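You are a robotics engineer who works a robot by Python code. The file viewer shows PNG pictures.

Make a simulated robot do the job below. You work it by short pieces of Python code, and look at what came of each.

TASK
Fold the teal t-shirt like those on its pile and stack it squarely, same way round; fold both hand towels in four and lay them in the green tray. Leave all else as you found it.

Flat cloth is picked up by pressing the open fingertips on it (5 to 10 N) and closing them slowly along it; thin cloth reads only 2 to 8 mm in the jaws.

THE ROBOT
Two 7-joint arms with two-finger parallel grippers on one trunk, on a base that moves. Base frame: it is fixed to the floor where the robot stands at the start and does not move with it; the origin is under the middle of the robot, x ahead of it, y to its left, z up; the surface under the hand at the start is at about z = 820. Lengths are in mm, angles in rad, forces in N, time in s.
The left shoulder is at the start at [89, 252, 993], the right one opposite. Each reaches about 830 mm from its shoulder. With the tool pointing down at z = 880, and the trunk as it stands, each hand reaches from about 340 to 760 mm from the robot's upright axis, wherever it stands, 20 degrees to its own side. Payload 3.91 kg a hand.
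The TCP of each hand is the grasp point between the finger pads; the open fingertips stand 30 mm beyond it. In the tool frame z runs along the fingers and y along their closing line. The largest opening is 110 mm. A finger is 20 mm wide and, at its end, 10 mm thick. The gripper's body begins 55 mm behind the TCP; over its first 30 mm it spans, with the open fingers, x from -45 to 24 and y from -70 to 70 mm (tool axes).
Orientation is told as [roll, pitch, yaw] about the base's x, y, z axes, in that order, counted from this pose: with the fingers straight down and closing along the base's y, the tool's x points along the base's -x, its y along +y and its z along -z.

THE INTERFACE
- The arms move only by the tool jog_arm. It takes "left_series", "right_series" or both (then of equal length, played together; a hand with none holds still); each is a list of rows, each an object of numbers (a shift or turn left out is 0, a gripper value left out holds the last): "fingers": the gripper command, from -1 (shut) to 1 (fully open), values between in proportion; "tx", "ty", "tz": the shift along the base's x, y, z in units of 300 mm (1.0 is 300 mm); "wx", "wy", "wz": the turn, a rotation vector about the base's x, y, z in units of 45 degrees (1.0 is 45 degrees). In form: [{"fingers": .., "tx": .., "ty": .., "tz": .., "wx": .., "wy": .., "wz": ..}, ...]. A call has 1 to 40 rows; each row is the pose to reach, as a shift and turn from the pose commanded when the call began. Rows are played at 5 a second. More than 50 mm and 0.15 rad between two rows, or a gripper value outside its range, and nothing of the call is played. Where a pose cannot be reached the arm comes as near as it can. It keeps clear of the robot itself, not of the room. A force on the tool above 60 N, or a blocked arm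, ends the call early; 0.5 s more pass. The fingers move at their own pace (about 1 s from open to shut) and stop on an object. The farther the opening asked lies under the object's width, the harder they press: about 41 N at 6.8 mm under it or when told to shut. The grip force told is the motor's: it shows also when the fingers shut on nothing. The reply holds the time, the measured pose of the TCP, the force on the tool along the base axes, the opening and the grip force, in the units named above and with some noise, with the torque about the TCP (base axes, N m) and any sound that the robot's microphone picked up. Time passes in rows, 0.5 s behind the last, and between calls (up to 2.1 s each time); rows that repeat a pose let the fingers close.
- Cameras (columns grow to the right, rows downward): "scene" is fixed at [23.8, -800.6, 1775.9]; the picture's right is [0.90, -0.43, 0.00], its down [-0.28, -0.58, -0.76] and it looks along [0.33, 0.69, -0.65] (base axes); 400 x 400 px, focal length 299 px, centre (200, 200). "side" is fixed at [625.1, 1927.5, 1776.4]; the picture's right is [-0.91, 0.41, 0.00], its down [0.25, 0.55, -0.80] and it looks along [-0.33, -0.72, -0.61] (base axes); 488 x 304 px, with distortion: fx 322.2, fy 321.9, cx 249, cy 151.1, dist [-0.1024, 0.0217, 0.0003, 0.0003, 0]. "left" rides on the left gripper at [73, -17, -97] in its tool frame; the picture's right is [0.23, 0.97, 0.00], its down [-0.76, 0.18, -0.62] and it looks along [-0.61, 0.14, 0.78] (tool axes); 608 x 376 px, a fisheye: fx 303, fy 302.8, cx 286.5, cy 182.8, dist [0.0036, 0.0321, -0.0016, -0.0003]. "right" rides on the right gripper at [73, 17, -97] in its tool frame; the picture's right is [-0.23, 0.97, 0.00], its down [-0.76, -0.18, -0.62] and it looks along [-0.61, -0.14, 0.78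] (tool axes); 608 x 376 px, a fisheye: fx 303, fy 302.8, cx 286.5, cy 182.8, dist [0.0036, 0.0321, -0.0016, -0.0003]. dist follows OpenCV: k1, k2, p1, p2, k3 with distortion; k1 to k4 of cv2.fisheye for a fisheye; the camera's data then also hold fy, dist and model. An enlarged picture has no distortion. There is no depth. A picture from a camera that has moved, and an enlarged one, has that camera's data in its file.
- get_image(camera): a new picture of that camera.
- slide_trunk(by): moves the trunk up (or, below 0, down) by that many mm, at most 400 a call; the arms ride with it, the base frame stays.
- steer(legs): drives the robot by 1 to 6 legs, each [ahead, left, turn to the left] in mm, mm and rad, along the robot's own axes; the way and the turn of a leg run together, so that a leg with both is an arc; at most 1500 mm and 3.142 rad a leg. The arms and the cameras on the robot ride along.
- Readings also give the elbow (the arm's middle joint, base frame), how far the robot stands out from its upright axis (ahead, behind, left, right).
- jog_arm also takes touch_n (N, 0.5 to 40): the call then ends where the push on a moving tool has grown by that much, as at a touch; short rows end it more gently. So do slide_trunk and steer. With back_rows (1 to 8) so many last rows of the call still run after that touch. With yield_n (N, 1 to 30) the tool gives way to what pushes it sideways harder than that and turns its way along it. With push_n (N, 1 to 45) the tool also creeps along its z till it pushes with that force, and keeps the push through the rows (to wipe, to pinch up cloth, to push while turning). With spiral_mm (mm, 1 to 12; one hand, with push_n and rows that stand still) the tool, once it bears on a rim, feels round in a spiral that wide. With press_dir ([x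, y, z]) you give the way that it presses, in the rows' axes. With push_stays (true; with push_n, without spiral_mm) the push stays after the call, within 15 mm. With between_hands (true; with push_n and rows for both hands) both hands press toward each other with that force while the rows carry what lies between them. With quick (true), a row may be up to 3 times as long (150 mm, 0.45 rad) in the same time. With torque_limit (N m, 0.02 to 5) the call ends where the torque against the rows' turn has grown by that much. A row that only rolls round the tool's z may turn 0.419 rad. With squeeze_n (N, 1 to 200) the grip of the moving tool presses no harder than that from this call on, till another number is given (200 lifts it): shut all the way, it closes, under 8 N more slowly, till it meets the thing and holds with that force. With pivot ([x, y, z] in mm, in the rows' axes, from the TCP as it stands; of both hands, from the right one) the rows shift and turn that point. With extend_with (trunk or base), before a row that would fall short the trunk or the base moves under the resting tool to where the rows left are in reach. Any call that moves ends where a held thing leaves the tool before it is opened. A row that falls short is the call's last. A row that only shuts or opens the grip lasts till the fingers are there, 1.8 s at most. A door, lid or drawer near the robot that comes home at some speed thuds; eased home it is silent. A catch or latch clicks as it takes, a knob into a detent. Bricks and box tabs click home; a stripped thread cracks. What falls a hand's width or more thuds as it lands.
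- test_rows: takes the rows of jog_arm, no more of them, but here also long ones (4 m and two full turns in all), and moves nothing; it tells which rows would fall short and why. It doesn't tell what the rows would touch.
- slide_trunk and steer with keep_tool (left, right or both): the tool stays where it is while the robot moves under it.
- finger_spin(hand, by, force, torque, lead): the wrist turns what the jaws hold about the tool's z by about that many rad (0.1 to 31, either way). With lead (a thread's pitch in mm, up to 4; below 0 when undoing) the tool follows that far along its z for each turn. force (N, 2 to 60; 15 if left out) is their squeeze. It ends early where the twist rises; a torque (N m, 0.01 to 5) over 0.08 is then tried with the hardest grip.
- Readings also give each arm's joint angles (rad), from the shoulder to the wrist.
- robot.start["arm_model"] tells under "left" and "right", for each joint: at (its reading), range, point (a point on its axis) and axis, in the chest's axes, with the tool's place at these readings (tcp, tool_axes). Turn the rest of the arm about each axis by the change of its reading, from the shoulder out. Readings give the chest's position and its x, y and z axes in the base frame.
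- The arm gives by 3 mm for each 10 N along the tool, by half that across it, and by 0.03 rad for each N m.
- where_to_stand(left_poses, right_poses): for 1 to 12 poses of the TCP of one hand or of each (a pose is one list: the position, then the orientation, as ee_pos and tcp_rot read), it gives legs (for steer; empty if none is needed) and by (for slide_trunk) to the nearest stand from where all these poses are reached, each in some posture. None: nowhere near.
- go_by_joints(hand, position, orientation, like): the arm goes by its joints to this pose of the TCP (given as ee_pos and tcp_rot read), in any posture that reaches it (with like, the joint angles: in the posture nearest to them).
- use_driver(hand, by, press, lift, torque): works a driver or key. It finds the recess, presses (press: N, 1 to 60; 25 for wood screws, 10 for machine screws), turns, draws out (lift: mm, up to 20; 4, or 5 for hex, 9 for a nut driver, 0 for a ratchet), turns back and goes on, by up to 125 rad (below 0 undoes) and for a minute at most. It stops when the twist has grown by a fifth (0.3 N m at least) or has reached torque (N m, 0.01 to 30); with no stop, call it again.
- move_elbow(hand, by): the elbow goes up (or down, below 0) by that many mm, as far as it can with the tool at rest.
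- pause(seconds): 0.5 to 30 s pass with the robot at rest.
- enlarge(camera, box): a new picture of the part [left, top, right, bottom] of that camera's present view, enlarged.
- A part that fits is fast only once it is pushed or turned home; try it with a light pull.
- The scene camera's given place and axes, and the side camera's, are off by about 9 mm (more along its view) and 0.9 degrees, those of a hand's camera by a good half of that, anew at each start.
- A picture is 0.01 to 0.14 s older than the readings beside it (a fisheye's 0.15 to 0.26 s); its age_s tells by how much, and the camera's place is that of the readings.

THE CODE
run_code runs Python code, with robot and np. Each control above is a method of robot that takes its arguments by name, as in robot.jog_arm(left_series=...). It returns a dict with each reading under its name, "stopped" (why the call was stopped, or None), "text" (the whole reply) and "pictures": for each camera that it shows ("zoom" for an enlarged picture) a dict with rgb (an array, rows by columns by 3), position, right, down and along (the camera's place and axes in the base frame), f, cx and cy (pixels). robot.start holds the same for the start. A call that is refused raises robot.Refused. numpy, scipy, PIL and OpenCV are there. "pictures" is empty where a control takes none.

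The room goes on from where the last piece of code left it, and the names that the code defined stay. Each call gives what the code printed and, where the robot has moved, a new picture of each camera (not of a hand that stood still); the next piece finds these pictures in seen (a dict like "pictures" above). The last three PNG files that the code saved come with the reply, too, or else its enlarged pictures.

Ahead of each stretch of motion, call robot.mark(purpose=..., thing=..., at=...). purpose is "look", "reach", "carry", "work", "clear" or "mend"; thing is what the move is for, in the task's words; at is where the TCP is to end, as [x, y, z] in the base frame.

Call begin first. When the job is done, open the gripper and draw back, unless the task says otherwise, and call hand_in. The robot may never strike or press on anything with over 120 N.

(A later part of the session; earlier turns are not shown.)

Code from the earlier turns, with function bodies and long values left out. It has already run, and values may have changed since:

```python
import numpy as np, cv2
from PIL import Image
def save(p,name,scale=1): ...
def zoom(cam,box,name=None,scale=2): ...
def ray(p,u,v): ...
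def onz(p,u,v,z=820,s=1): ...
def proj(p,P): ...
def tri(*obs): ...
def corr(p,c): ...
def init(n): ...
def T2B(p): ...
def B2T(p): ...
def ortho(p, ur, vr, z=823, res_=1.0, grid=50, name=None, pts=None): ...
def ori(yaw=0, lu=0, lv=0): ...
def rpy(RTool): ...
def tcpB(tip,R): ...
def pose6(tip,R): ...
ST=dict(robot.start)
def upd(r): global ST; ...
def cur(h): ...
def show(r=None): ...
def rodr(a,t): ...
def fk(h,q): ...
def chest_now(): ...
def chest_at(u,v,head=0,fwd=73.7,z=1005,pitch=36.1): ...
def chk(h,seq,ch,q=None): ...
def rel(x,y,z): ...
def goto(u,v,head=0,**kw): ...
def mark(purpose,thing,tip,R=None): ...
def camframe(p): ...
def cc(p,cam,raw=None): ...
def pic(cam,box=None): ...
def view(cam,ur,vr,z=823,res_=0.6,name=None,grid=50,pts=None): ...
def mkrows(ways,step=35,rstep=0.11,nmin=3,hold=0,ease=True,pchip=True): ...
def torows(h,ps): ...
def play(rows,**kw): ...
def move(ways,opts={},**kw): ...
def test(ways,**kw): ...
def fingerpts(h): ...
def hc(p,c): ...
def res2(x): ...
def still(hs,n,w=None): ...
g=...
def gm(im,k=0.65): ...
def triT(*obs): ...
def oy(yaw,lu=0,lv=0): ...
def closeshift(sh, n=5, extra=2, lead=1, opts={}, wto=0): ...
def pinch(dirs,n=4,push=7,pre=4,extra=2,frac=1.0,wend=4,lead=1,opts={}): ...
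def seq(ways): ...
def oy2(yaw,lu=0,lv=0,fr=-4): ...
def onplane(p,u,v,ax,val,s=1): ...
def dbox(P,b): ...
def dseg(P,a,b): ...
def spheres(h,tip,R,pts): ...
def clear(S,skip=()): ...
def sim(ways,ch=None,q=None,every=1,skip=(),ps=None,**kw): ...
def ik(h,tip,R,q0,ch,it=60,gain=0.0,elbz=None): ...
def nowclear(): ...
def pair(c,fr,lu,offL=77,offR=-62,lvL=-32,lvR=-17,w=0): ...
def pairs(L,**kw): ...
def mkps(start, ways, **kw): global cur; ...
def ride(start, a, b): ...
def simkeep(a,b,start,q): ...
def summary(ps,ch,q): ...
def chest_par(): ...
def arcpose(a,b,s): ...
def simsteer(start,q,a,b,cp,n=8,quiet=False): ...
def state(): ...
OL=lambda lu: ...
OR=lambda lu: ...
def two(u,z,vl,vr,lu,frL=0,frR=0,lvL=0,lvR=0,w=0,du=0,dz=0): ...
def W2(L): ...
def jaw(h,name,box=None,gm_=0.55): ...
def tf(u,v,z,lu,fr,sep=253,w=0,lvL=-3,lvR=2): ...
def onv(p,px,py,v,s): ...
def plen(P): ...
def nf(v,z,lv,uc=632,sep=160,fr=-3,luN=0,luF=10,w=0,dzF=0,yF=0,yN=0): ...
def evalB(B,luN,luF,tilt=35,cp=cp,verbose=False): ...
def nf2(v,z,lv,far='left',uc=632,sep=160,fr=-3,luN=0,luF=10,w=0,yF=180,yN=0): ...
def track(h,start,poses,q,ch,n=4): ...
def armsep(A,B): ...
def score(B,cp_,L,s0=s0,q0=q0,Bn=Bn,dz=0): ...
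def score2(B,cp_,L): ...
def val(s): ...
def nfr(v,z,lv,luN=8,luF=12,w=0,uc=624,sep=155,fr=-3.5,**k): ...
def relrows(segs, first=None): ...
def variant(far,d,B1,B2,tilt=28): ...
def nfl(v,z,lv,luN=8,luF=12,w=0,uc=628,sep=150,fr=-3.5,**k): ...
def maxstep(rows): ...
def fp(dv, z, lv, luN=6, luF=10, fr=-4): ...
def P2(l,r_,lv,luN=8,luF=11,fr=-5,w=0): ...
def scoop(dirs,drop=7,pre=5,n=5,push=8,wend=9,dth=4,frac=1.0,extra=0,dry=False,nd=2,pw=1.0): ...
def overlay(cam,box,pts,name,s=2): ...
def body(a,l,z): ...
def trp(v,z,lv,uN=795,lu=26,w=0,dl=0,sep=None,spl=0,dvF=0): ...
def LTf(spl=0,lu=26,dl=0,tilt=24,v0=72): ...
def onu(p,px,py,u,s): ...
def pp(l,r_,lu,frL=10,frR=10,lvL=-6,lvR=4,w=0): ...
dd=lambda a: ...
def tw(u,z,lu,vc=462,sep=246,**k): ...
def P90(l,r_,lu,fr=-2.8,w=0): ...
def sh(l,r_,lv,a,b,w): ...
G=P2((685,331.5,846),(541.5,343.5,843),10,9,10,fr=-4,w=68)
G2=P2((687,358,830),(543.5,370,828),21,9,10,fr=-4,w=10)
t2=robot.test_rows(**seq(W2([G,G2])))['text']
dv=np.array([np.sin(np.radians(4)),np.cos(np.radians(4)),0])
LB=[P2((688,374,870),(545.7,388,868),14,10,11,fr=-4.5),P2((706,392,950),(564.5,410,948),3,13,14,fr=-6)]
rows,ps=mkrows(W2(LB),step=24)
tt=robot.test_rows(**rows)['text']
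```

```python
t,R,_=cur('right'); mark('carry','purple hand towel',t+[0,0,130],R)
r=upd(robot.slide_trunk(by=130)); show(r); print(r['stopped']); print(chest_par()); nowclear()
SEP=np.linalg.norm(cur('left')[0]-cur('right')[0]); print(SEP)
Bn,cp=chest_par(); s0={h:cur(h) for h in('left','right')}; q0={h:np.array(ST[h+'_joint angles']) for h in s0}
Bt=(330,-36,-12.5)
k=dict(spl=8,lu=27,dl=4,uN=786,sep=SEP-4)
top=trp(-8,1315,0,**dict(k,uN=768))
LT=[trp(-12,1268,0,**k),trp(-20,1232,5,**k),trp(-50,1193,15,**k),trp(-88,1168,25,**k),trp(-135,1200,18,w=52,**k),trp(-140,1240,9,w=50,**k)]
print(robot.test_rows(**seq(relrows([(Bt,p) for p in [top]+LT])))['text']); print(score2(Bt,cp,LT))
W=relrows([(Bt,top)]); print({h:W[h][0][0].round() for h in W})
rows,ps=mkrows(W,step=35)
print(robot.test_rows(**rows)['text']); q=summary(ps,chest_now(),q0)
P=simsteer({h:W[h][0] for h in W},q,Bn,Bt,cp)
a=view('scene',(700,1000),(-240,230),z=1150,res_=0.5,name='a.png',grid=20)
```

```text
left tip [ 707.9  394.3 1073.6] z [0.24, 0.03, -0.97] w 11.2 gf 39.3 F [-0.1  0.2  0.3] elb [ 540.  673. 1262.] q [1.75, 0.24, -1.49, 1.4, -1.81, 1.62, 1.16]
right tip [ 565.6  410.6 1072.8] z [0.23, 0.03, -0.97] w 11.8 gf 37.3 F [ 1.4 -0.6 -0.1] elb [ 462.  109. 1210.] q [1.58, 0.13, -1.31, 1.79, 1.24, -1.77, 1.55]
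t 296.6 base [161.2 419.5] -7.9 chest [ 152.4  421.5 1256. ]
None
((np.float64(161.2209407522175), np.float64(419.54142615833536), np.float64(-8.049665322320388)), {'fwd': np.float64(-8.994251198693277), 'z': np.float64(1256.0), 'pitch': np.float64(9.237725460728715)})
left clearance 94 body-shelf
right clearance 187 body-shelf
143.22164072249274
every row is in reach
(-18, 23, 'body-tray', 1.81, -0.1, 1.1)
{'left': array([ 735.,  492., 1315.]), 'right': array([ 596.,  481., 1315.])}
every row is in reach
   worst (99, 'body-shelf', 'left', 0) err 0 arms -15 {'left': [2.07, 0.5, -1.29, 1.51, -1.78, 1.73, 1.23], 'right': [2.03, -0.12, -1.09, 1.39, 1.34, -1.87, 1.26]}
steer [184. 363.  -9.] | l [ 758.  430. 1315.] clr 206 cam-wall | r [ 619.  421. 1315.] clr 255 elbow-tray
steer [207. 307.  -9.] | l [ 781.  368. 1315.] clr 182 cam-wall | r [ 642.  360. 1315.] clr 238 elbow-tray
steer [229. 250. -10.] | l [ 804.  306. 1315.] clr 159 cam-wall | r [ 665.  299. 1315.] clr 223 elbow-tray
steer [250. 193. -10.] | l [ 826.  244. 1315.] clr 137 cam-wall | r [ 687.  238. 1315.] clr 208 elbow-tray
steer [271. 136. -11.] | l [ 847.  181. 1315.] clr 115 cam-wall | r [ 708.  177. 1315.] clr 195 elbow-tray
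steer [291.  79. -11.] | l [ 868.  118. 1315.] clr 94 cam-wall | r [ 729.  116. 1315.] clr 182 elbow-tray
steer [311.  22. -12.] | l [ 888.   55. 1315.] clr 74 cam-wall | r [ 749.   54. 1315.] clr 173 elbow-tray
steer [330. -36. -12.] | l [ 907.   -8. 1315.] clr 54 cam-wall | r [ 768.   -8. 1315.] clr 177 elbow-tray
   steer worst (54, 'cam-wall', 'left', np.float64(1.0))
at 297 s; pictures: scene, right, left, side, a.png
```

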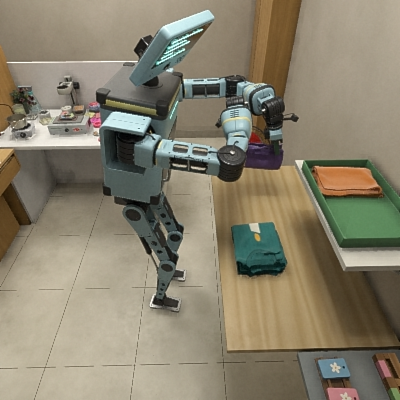

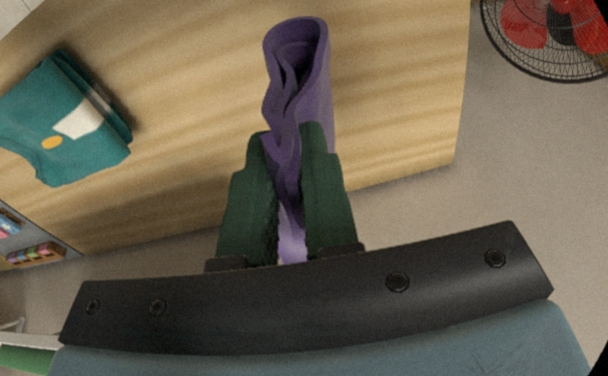

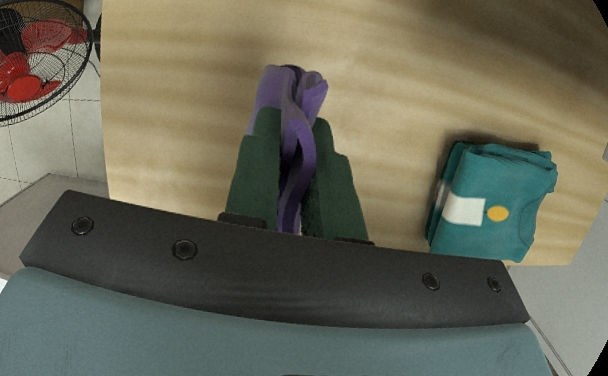

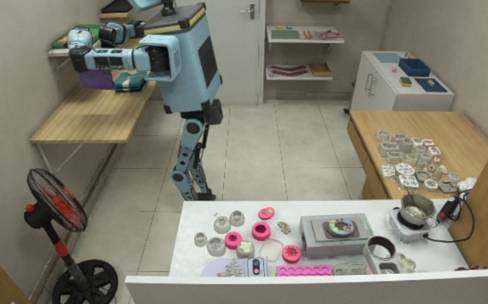

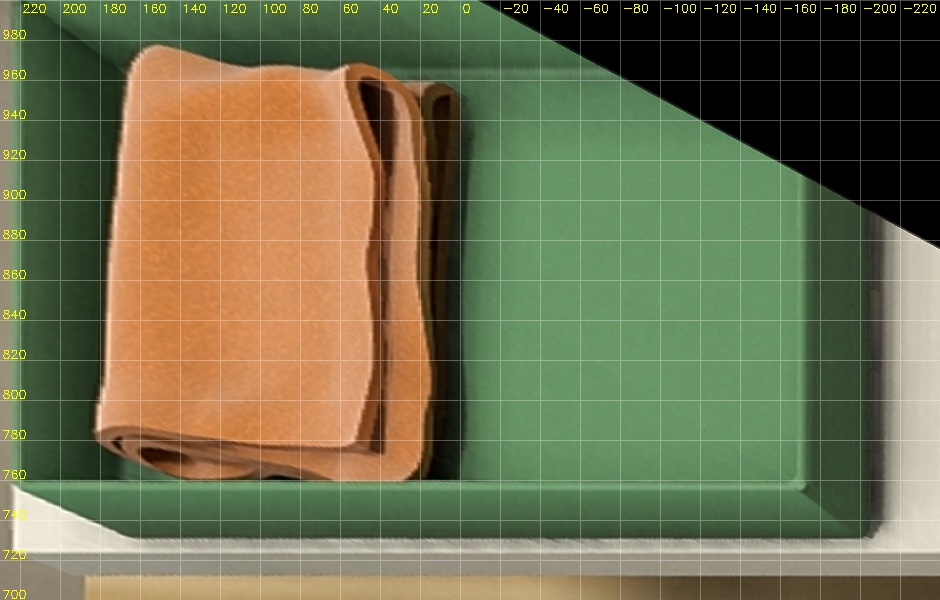

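```python
Bt=(330,-42,-12.5)
top=trp(-16,1315,0,**dict(k,uN=772))
W=relrows([(Bt,top)]); rows,ps=mkrows(W,step=35)
tt=robot.test_rows(**rows)['text']; print(tt)
if 'every row' in tt:
    mark('carry','purple hand towel',top[1][0],top[1][1])
    r=play(rows)
    s0={h:cur(h) for h in('left','right')}; q0={h:np.array(ST[h+'_joint angles']) for h in s0}; Bn,cp=chest_par()
    P=simsteer(s0,q0,Bn,Bt,cp,quiet=True)
    if min(s0['left'][2],s0['right'][2])>8 and r['stopped'] is None:
        r=goto(*Bt); show(r); print(r['stopped']); nowclear()
    ps_=pic('side',[45,0,125,62]); pc_=pic('scene',[280,120,400,260])
    save(g(ps_,0.55),'a.png',2); save(g(pc_,0.55),'b.png',2); save(g(pic('right'),0.5),'c.png',1.3)
```

```text
every row is in reach
left tip [ 737.5  490.7 1316.5] z [0.52, -0.09, -0.85] w 10.8 gf 38.7 F [-1.2  0.2  0.4] elb [ 509.  759. 1360.] q [2.06, 0.49, -1.28, 1.49, -1.78, 1.72, 1.2]
right tip [ 599.5  479.6 1316.1] z [0.45, 0.09, -0.89] w 11.5 gf 36.5 F [ 2.  -0.4 -0.7] elb [ 439.  182. 1392.] q [2.13, -0.08, -1.22, 1.37, 1.47, -1.76, 1.26]
t 299.6 base [161.1 419.6] -7.9 chest [ 151.1  421.6 1255.9]
>> left joints allow a turn about the tool's z of: [4.189, -1.92]
>> right joints allow a turn about the tool's z of: [1.396, -3.142]
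   steer worst (51, 'cam-wall', 'left', np.float64(1.0))
leg [248.21, -424.4, -0.08]
left tip [ 908.7  -16.2 1316.9] z [0.51, -0.13, -0.85] w 10.8 gf 37.9 F [-1.3  0.6  0.4] elb [ 703.  269. 1361.] q [2.06, 0.49, -1.28, 1.49, -1.78, 1.72, 1.21]
right tip [ 770.   -16.1 1315.8] z [0.45, 0.06, -0.89] w 11.5 gf 36.9 F [ 2.3 -1.3 -0.9] elb [ 586. -300. 1391.] q [2.13, -0.08, -1.22, 1.37, 1.47, -1.76, 1.26]
t 304.0 base [326.2 -41.5] -12.7 chest [ 318.8  -37.1 1256.2]
None
left clearance 52 cam-wall
right clearance 203 body-tray
at 304 s; pictures: scene, right, left, side, a.png, b.png, c.png
```

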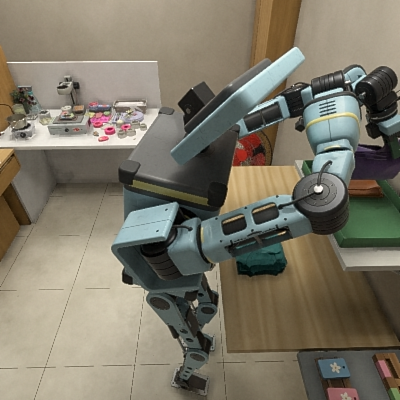

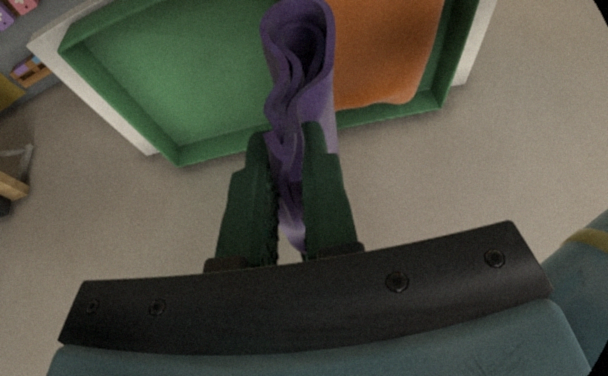

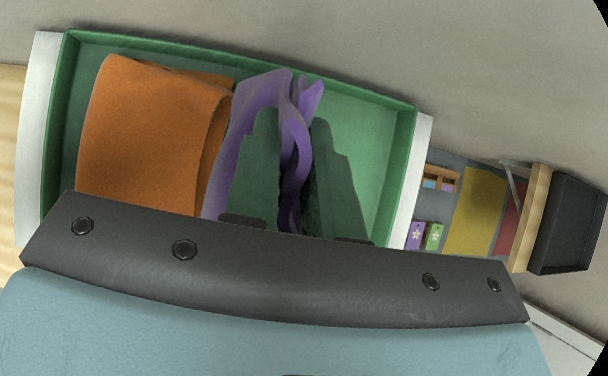

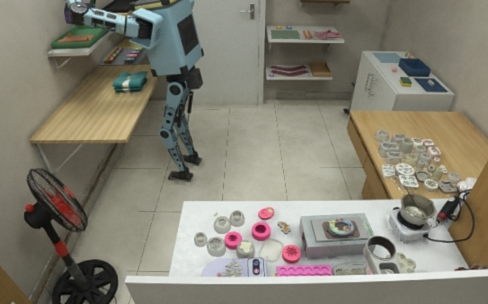

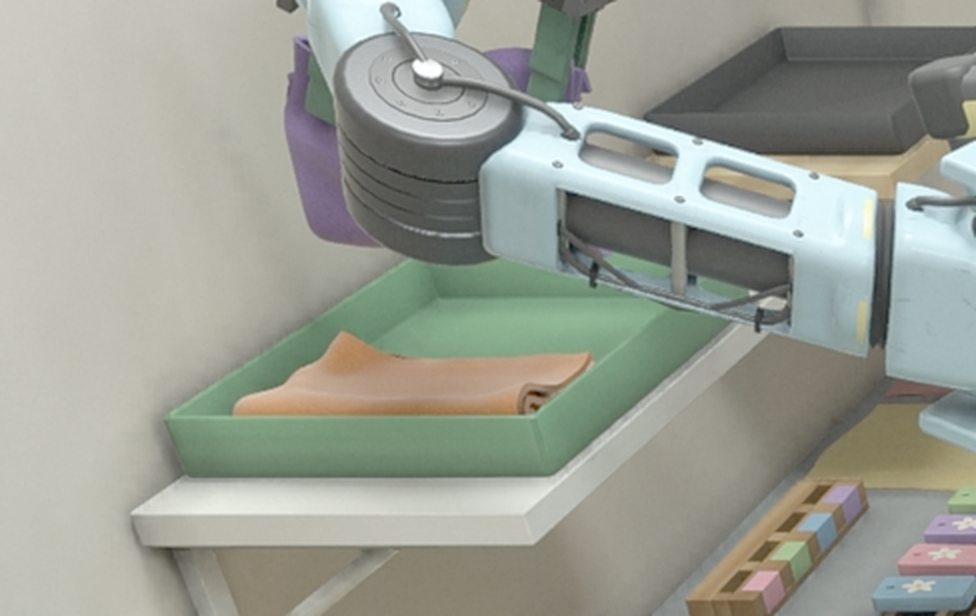

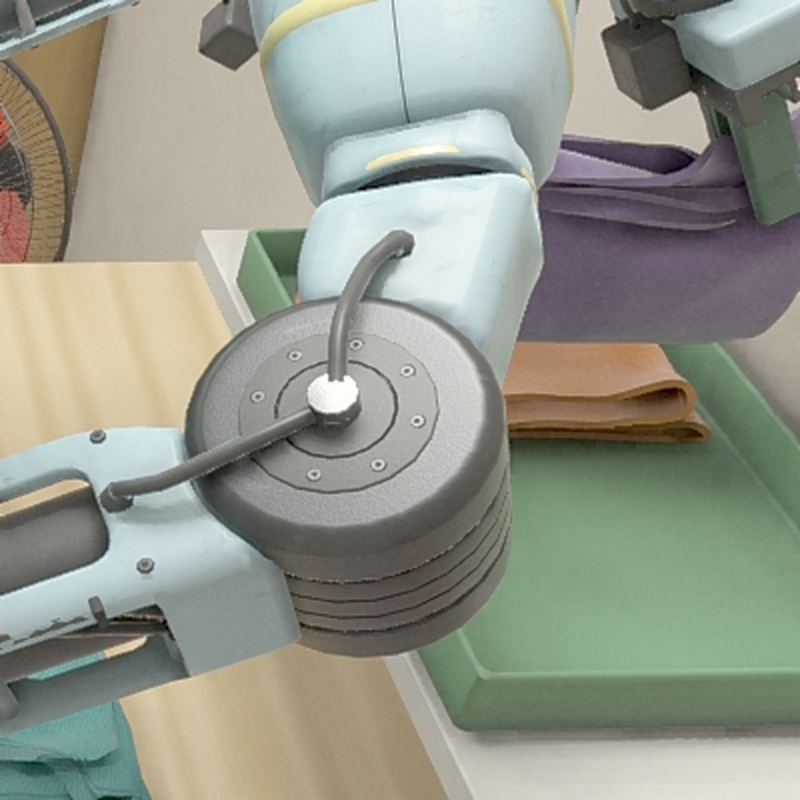

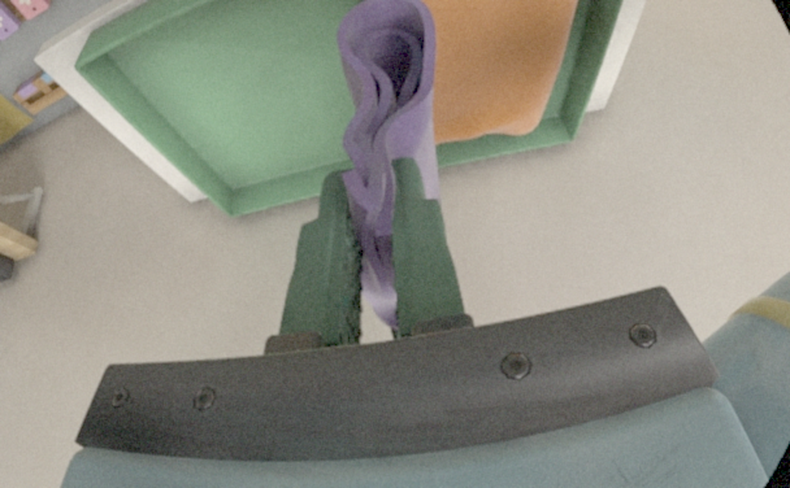

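```python
pl_=pic('left'); pr_=pic('right')
print('spine far',triT((pc_,765,333,2),(ps_,318,238,2)))
print('far mid',onv(ps_,285,125,-10,2),'near top',onv(ps_,590,92,-25,2),'spine near',onv(ps_,612,258,-10,2),B2T(onz(pr_,298,-3,1228)))
print('left cam far extreme',B2T(onz(pl_,290,69,1300)),B2T(onz(pl_,250,74,1240)))
a=view('left',(800,1000),(-220,220),z=1178,res_=0.5,name='a.png',grid=20)
b=view('left',(800,1000),(-220,220),z=1146,res_=0.5,name='b.png',grid=20)
```

```text
spine far (array([ 942.6,  -11.4, 1236.3]), [0.6, 0.6])
far mid [ 938.1  -10.  1308.9] near top [ 736.7  -25.  1325.6] spine near [ 746.8  -10.  1223.8] [ 745.6   10.2 1228. ]
left cam far extreme [ 942.9  -15.  1300. ] [ 947.2   -0.2 1240. ]
at 304 s; pictures: a.png, b.png
```

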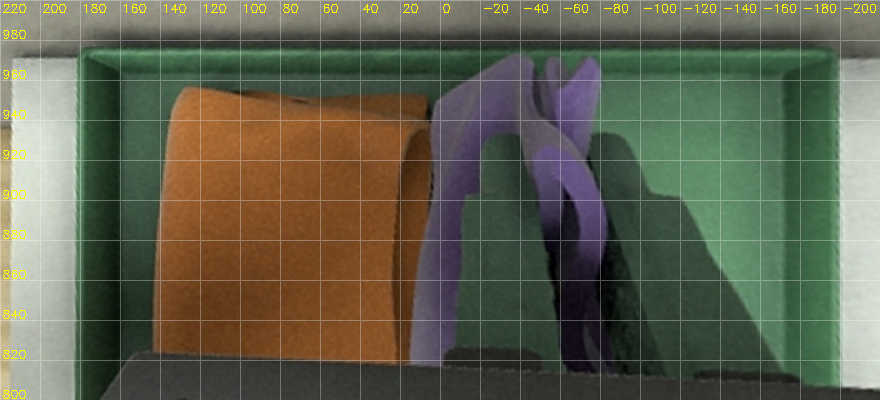

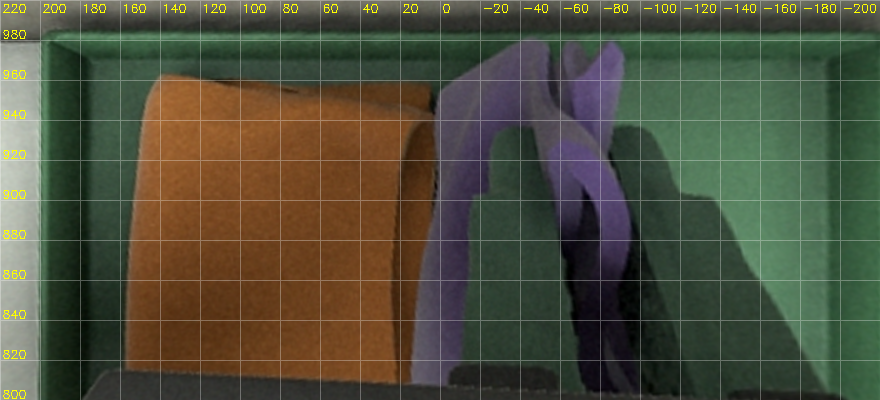

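```python
k=dict(spl=8,lu=27,dl=4,uN=785.5,sep=138)
LT=[trp(-27,1268,0,**k),trp(-30,1234,5,**k),trp(-58,1194,15,**k),trp(-96,1168,25,**k)]
rows,ps=mkrows(W2(LT),step=22)
tt=robot.test_rows(**rows)['text']; print(tt); summary(ps,chest_now(),{h:np.array(ST[h+'_joint angles']) for h in ps})
if 'every row' in tt:
    mark('carry','purple hand towel',LT[-1][1][0],LT[-1][1][1])
    r=play(rows); nowclear()
    save(g(pic('side',[45,5,125,62]),0.55),'a.png',2); save(g(pic('left'),0.55),'b.png',1.3); save(g(pic('right'),0.5),'c.png',1.3)
```

```text
every row is in reach
   worst (23, 'body-tray', 'right', 10) err 0 arms -18 {'left': [1.93, 0.12, -1.58, 1.24, -1.99, 1.77, 1.18], 'right': [1.66, 0.4, -1.22, 1.89, 1.29, -1.3, 1.38]}
left tip [ 922.9  -96.4 1169.1] z [0.52, 0.25, -0.82] w 10.8 gf 37.9 F [-0.   0.1  2.1] elb [ 714.  141. 1318.] q [1.92, 0.12, -1.57, 1.24, -2.0, 1.77, 1.18]
right tip [ 785.3  -96.1 1168.1] z [0.46, 0.43, -0.78] w 11.5 gf 36.2 F [ 1.  -1.   0.5] elb [ 568. -458. 1238.] q [1.65, 0.4, -1.21, 1.9, 1.28, -1.3, 1.38]
t 306.8 base [326.2 -41.7] -12.7 chest [ 318.1  -37.4 1256.5]
>> left joints allow a turn about the tool's z of: [4.189, -1.92]
>> right joints allow a turn about the tool's z of: [1.396, -3.142]
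left clearance 27 body-tray
right clearance 23 body-tray
at 307 s; pictures: scene, right, left, side, a.png, b.png, c.png
```

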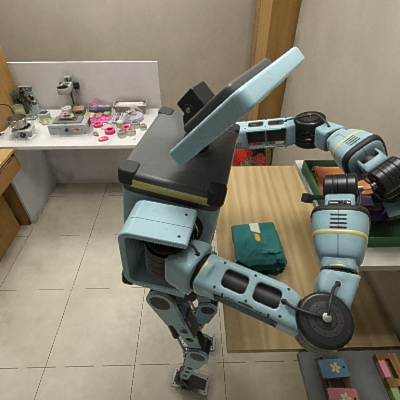

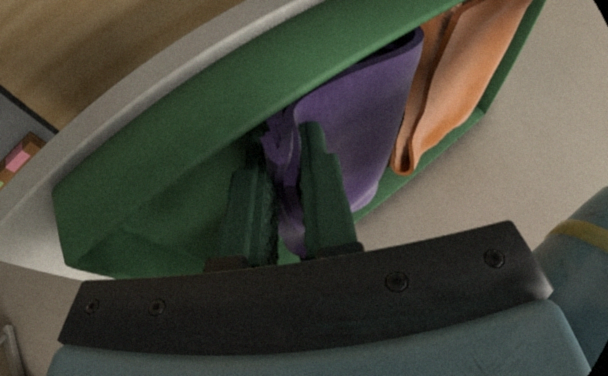

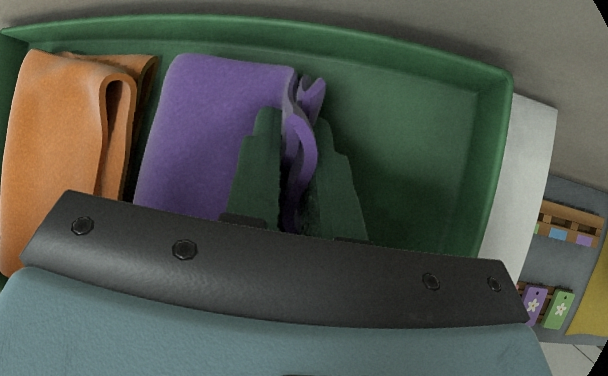

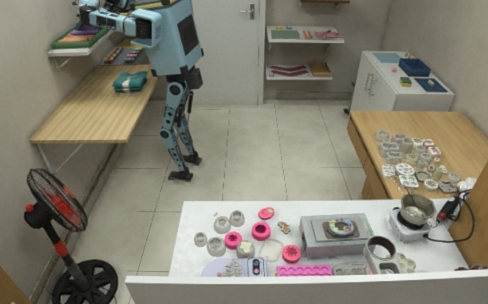

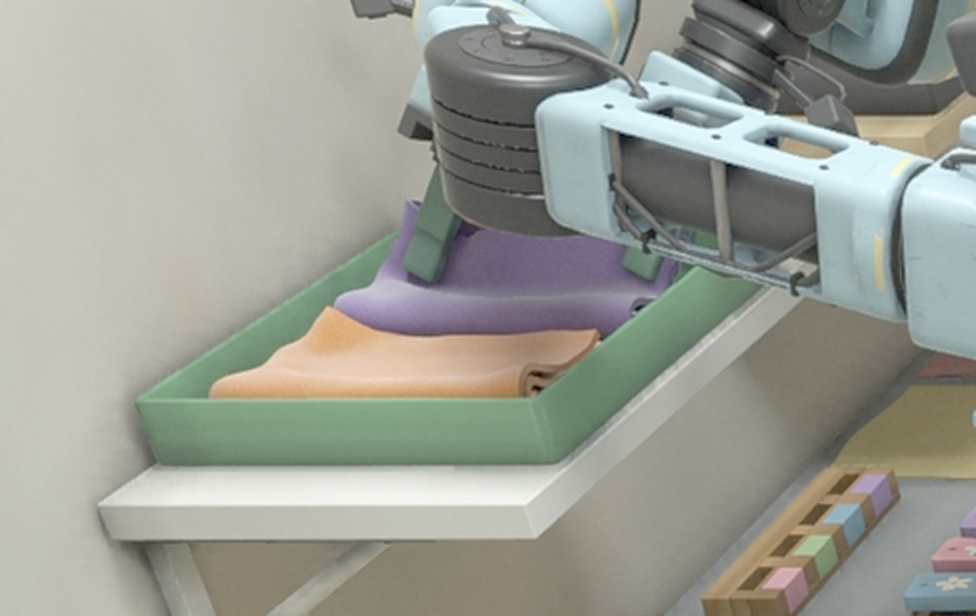

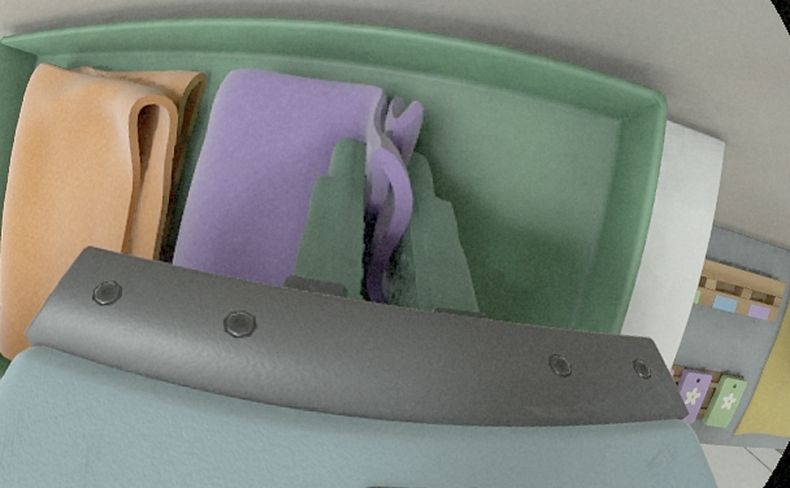

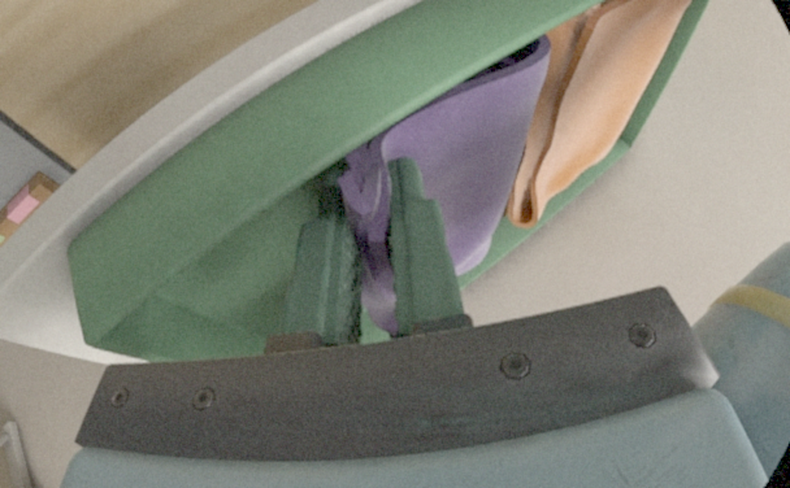

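```python
k=dict(spl=8,lu=27,dl=4,uN=785.5,sep=138); k2=dict(spl=8,lu=27,dl=3,uN=781,sep=140); k3=dict(spl=8,lu=27,dl=2,uN=768,sep=143)
d=-162
Ls=[trp(63+d,1172,25,w=22,**k),trp(56+d,1177,25,w=37,**k),trp(46+d,1181,24,w=46,**k),trp(32+d,1187,22,w=50,**k),trp(19+d,1198,18,w=52,**k),trp(12+d,1215,14,w=52,**k2),trp(10+d,1238,9,w=52,**k2),trp(10+d,1258,5,w=52,**k3),trp(10+d,1267,3,w=52,**k3)]
rows=seq(W2(Ls)); print(maxstep(rows)); tt=robot.test_rows(**rows)['text']; print(tt); summary(W2(Ls),chest_now(),{h:np.array(ST[h+'_joint angles']) for h in ps})
if 'every row' in tt:
    mark('clear','purple hand towel',Ls[-1][1][0],Ls[-1][1][1])
    r=play(rows); nowclear()
    save(g(pic('left'),0.55),'a.png',1.5); save(g(pic('side',[45,10,125,62]),0.55),'b.png',2); save(g(pic('right'),0.5),'c.png',1.5)
```

```text
(np.float64(24.2), 0.087)
every row is in reach
   worst (27, 'body-tray', 'right', 0) err 0 arms -20 {'left': [2.01, 0.1, -1.34, 1.14, -1.89, 1.68, 1.24], 'right': [1.97, 0.35, -1.21, 1.77, 1.47, -1.69, 1.23]}
left tip [ 911.9 -152.5 1266.2] z [0.48, -0.08, -0.87] w 53.0 gf 0.1 F [-0.1  0.5 -0.2] elb [ 706.  136. 1351.] q [2.01, 0.1, -1.34, 1.14, -1.88, 1.68, 1.24]
right tip [ 767.7 -153.  1267.3] z [0.45, 0.11, -0.89] w 53.0 gf 0.0 F [ 0.5 -0.4  0.1] elb [ 566. -442. 1340.] q [1.98, 0.35, -1.21, 1.77, 1.48, -1.69, 1.23]
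t 309.1 base [326.2 -41.7] -12.7 chest [ 319.5  -37.8 1255.4]
>> left joints allow a turn about the tool's z of: [4.189, -1.92]
>> right joints allow a turn about the tool's z of: [1.571, -3.142]
left clearance 44 cam-wall
right clearance 152 body-tray
at 309 s; pictures: scene, right, left, side, a.png, b.png, c.png
```

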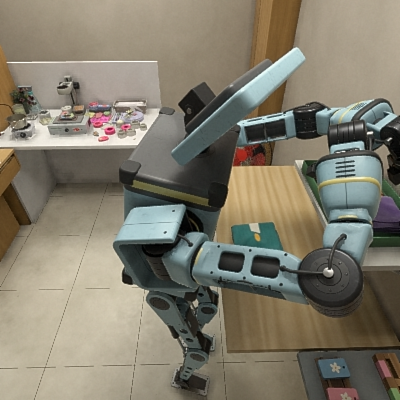

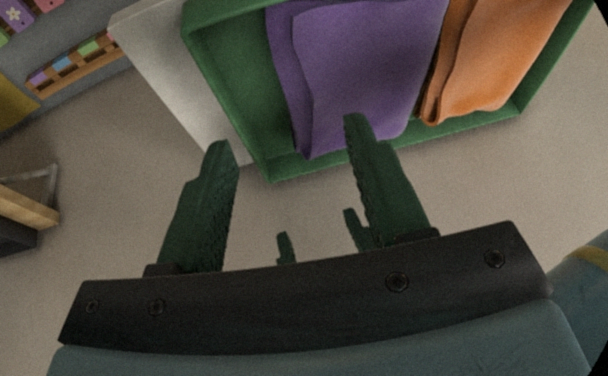

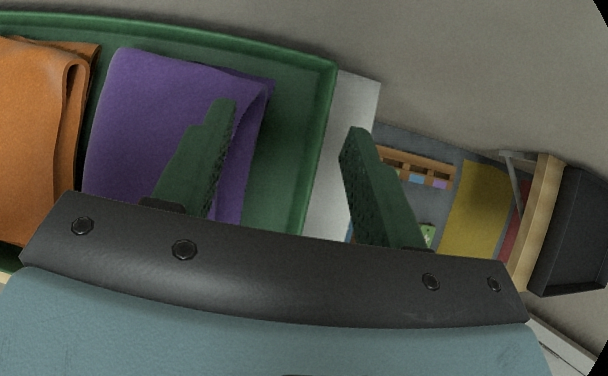

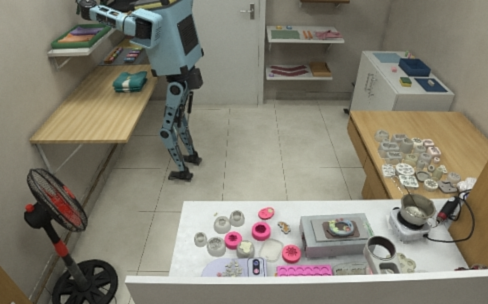

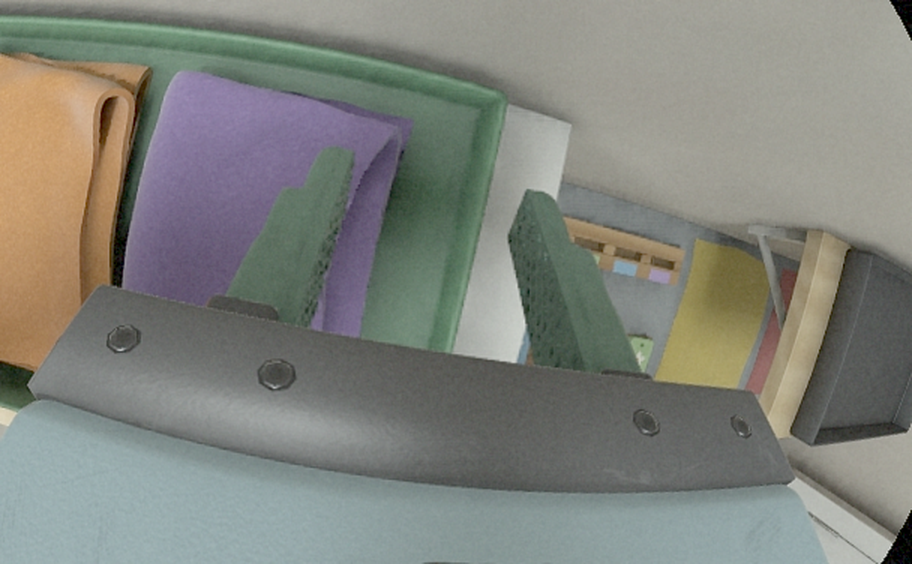

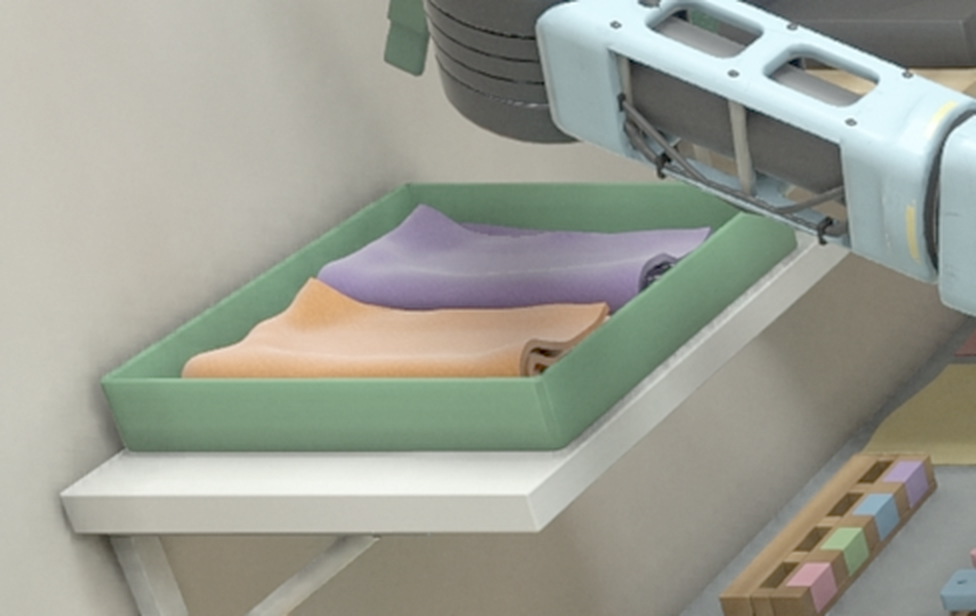

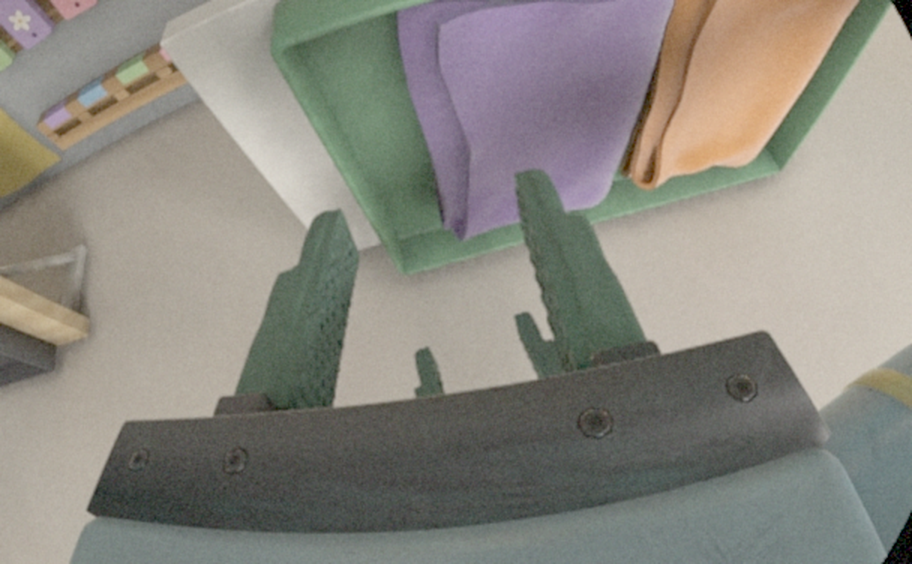

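```python
Bn,cp=chest_par(); s0={h:cur(h) for h in('left','right')}; q0={h:np.array(ST[h+'_joint angles']) for h in s0}
Bf=(-20,35,-12.7)
P=simsteer(s0,q0,Bn,Bf,cp,quiet=True); print({h:P[h][0].round() for h in P})
mark('clear','hand towels',P['right'][0],P['right'][1])
r=goto(*Bf); show(r); print(r['stopped'])
save(g(pic('scene',[290,145,400,265]),0.6),'a.png',2.2)
save(g(pic('side',[45,15,175,110]),0.6),'b.png',2)
save(g(pic('left'),0.6),'c.png',1.5)
```

```text
steer worst (87, 'cam-wall', 'left', np.float64(0.125))
{'left': array([ 566.,  -75., 1266.]), 'right': array([ 422.,  -76., 1267.])}
leg [-354.62, -1.27, 0.0]
left tip [ 563.1  -75.7 1267.2] z [0.48, -0.08, -0.87] w 53.0 gf 0.0 F [0.  0.9 0.4] elb [ 360.  213. 1351.] q [2.01, 0.1, -1.34, 1.14, -1.88, 1.68, 1.24]
right tip [ 419.3  -75.9 1268. ] z [0.45, 0.11, -0.89] w 53.0 gf 0.1 F [ 0.9 -0.6 -0.1] elb [ 218. -364. 1341.] q [1.98, 0.35, -1.21, 1.77, 1.48, -1.69, 1.23]
t 311.8 base [-18.6  38.6] -13.0 chest [ -28.7   40.4 1255.4]
None
at 312 s; pictures: scene, right, left, side, a.png, b.png, c.png
```

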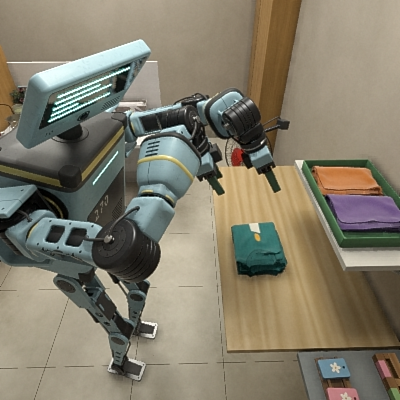

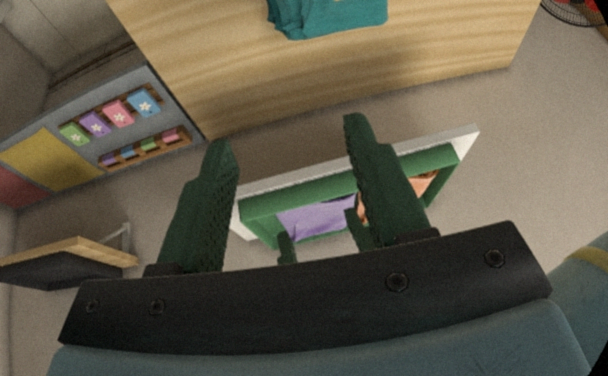

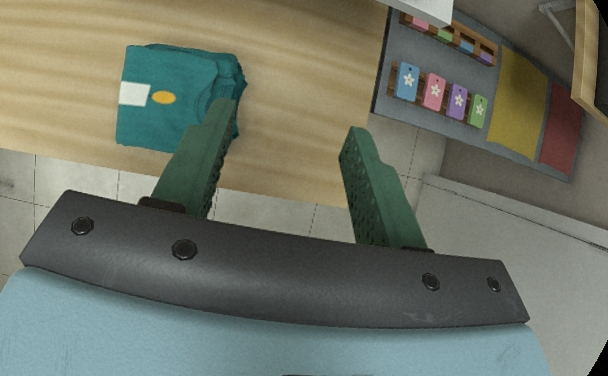

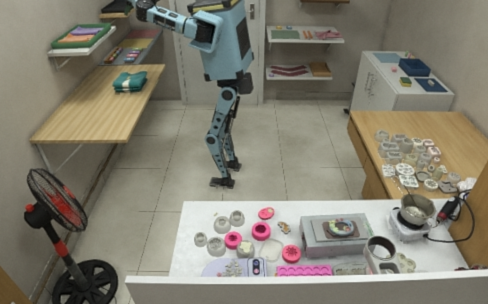

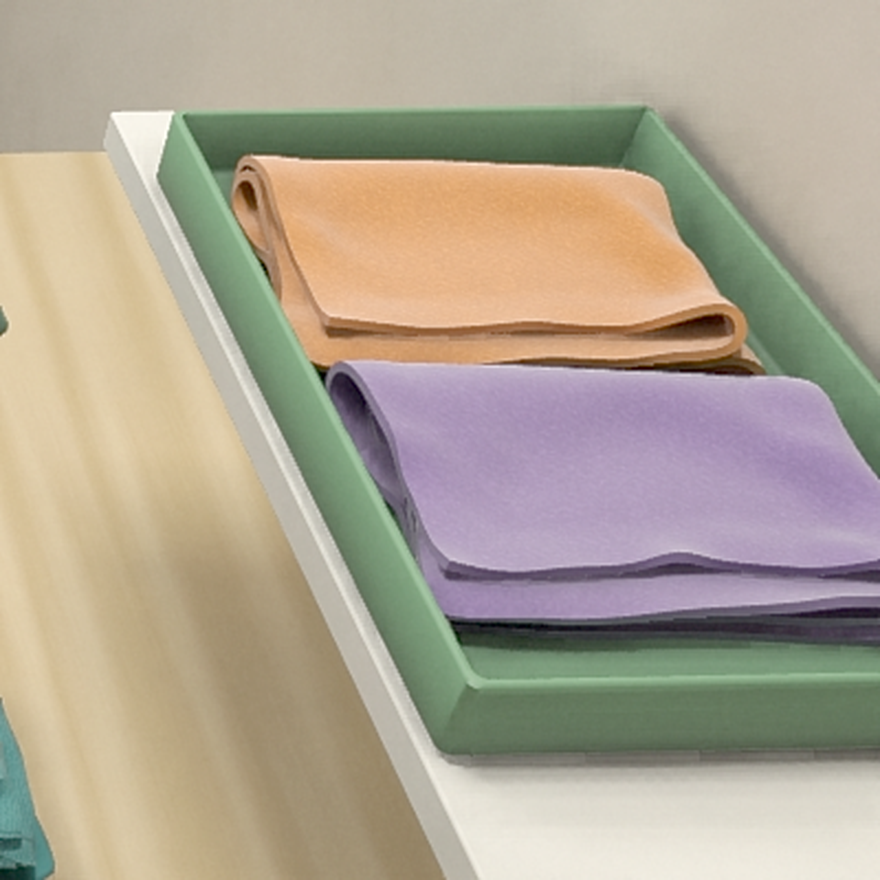

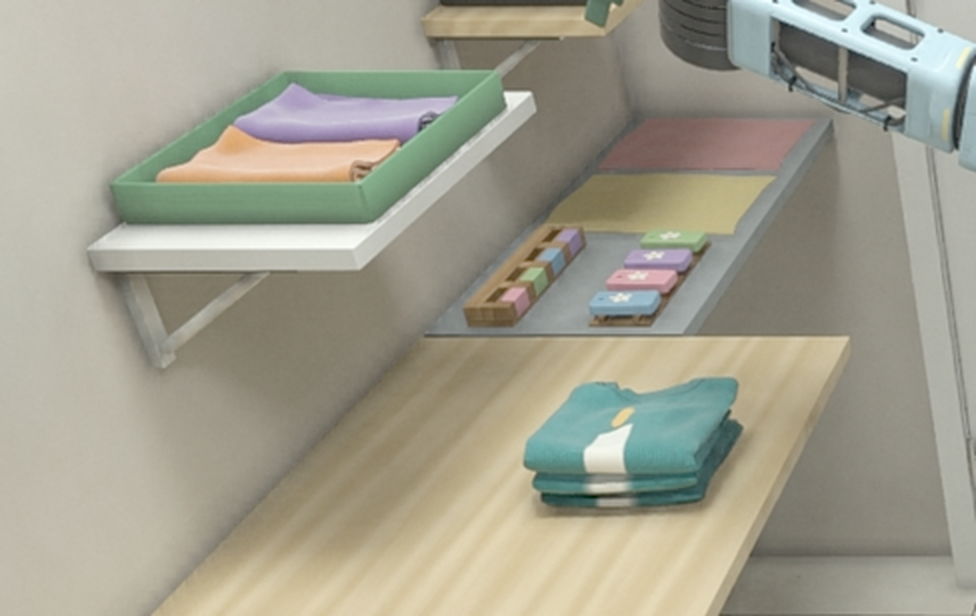

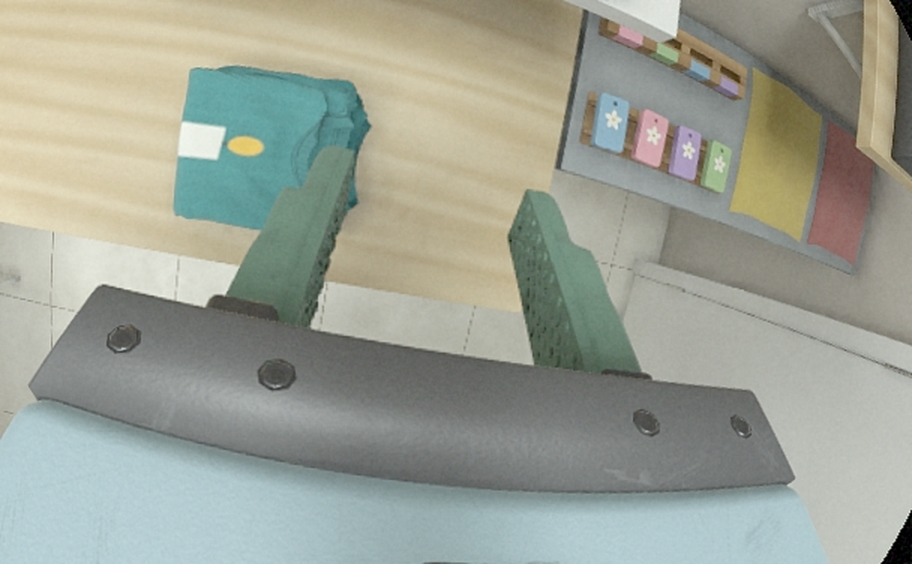

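```python
a=pic('scene',[222,212,298,288]); b=pic('left',[105,30,260,170])
im=Image.new('RGB',(1400,700)); im.paste(Image.fromarray(g(a,0.65)['rgb']).resize((700,700),Image.LANCZOS),(0,0)); im.paste(Image.fromarray(g(b,0.6)['rgb']).resize((700,700),Image.LANCZOS),(700,0)); im.save('a.png')
for cam,nm,s in(('scene','b.png',1.7),('side','c.png',1.5)):
    s0_=robot.start['pictures'][cam]['rgb']; n_=pic(cam)['rgb']
    save(np.concatenate([s0_,n_],1),nm,s)
```

```text
at 312 s; pictures: a.png, b.png, c.png
```

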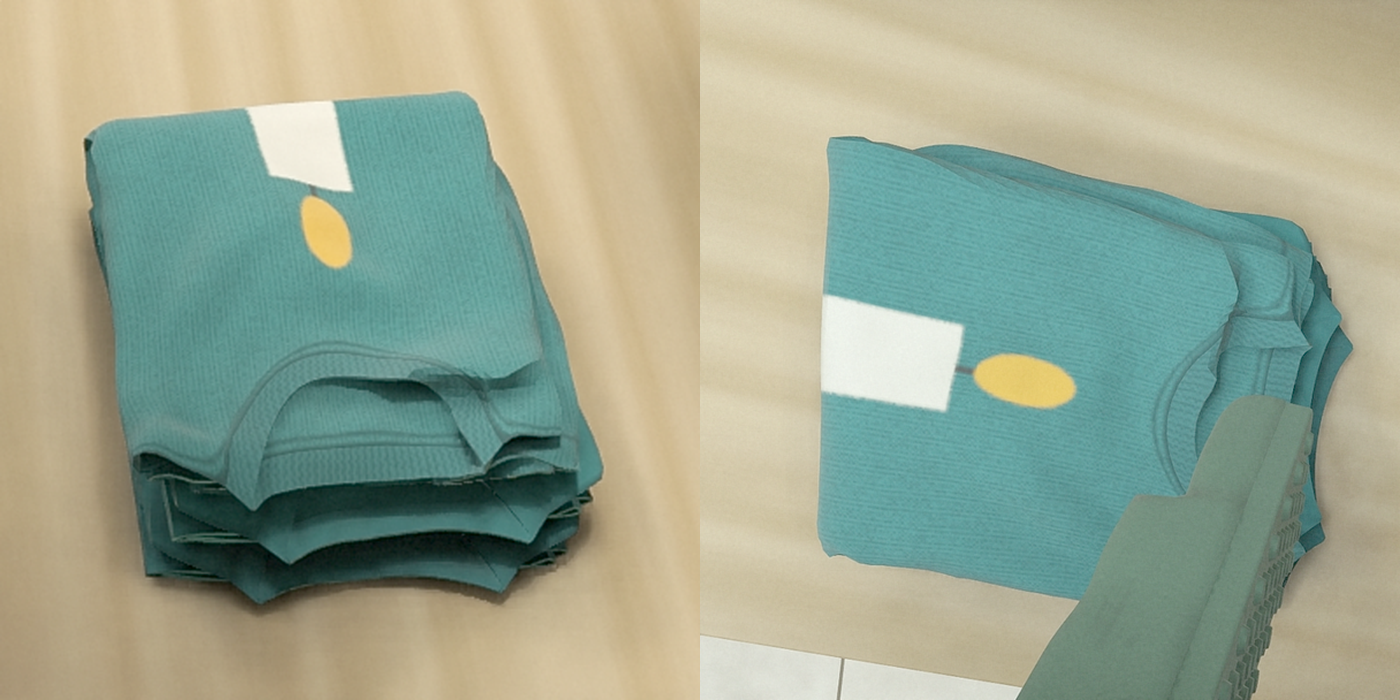

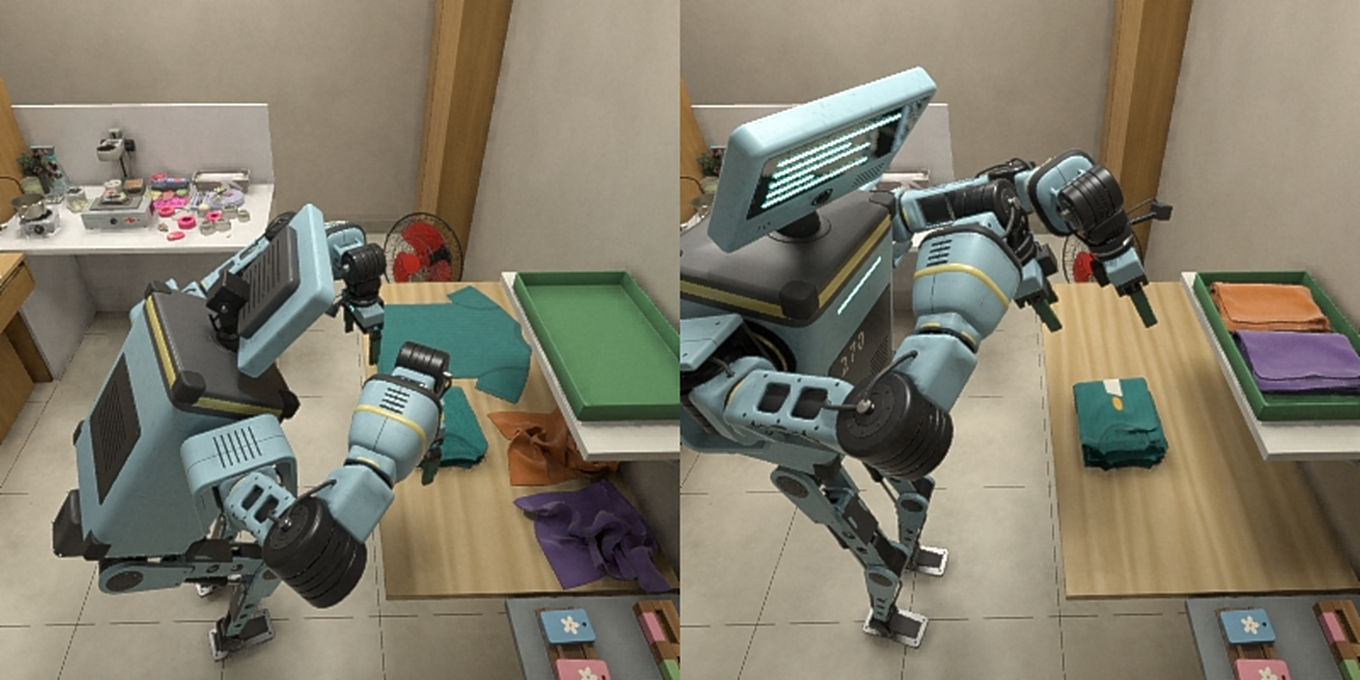

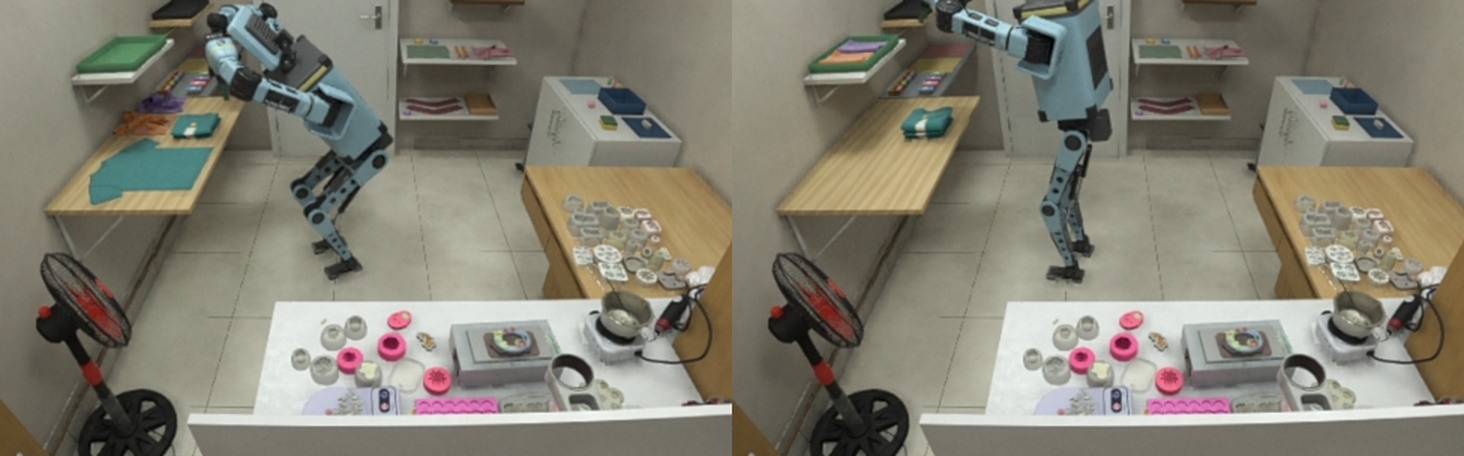

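Request:
hand_in()

```text
Handed in.
```

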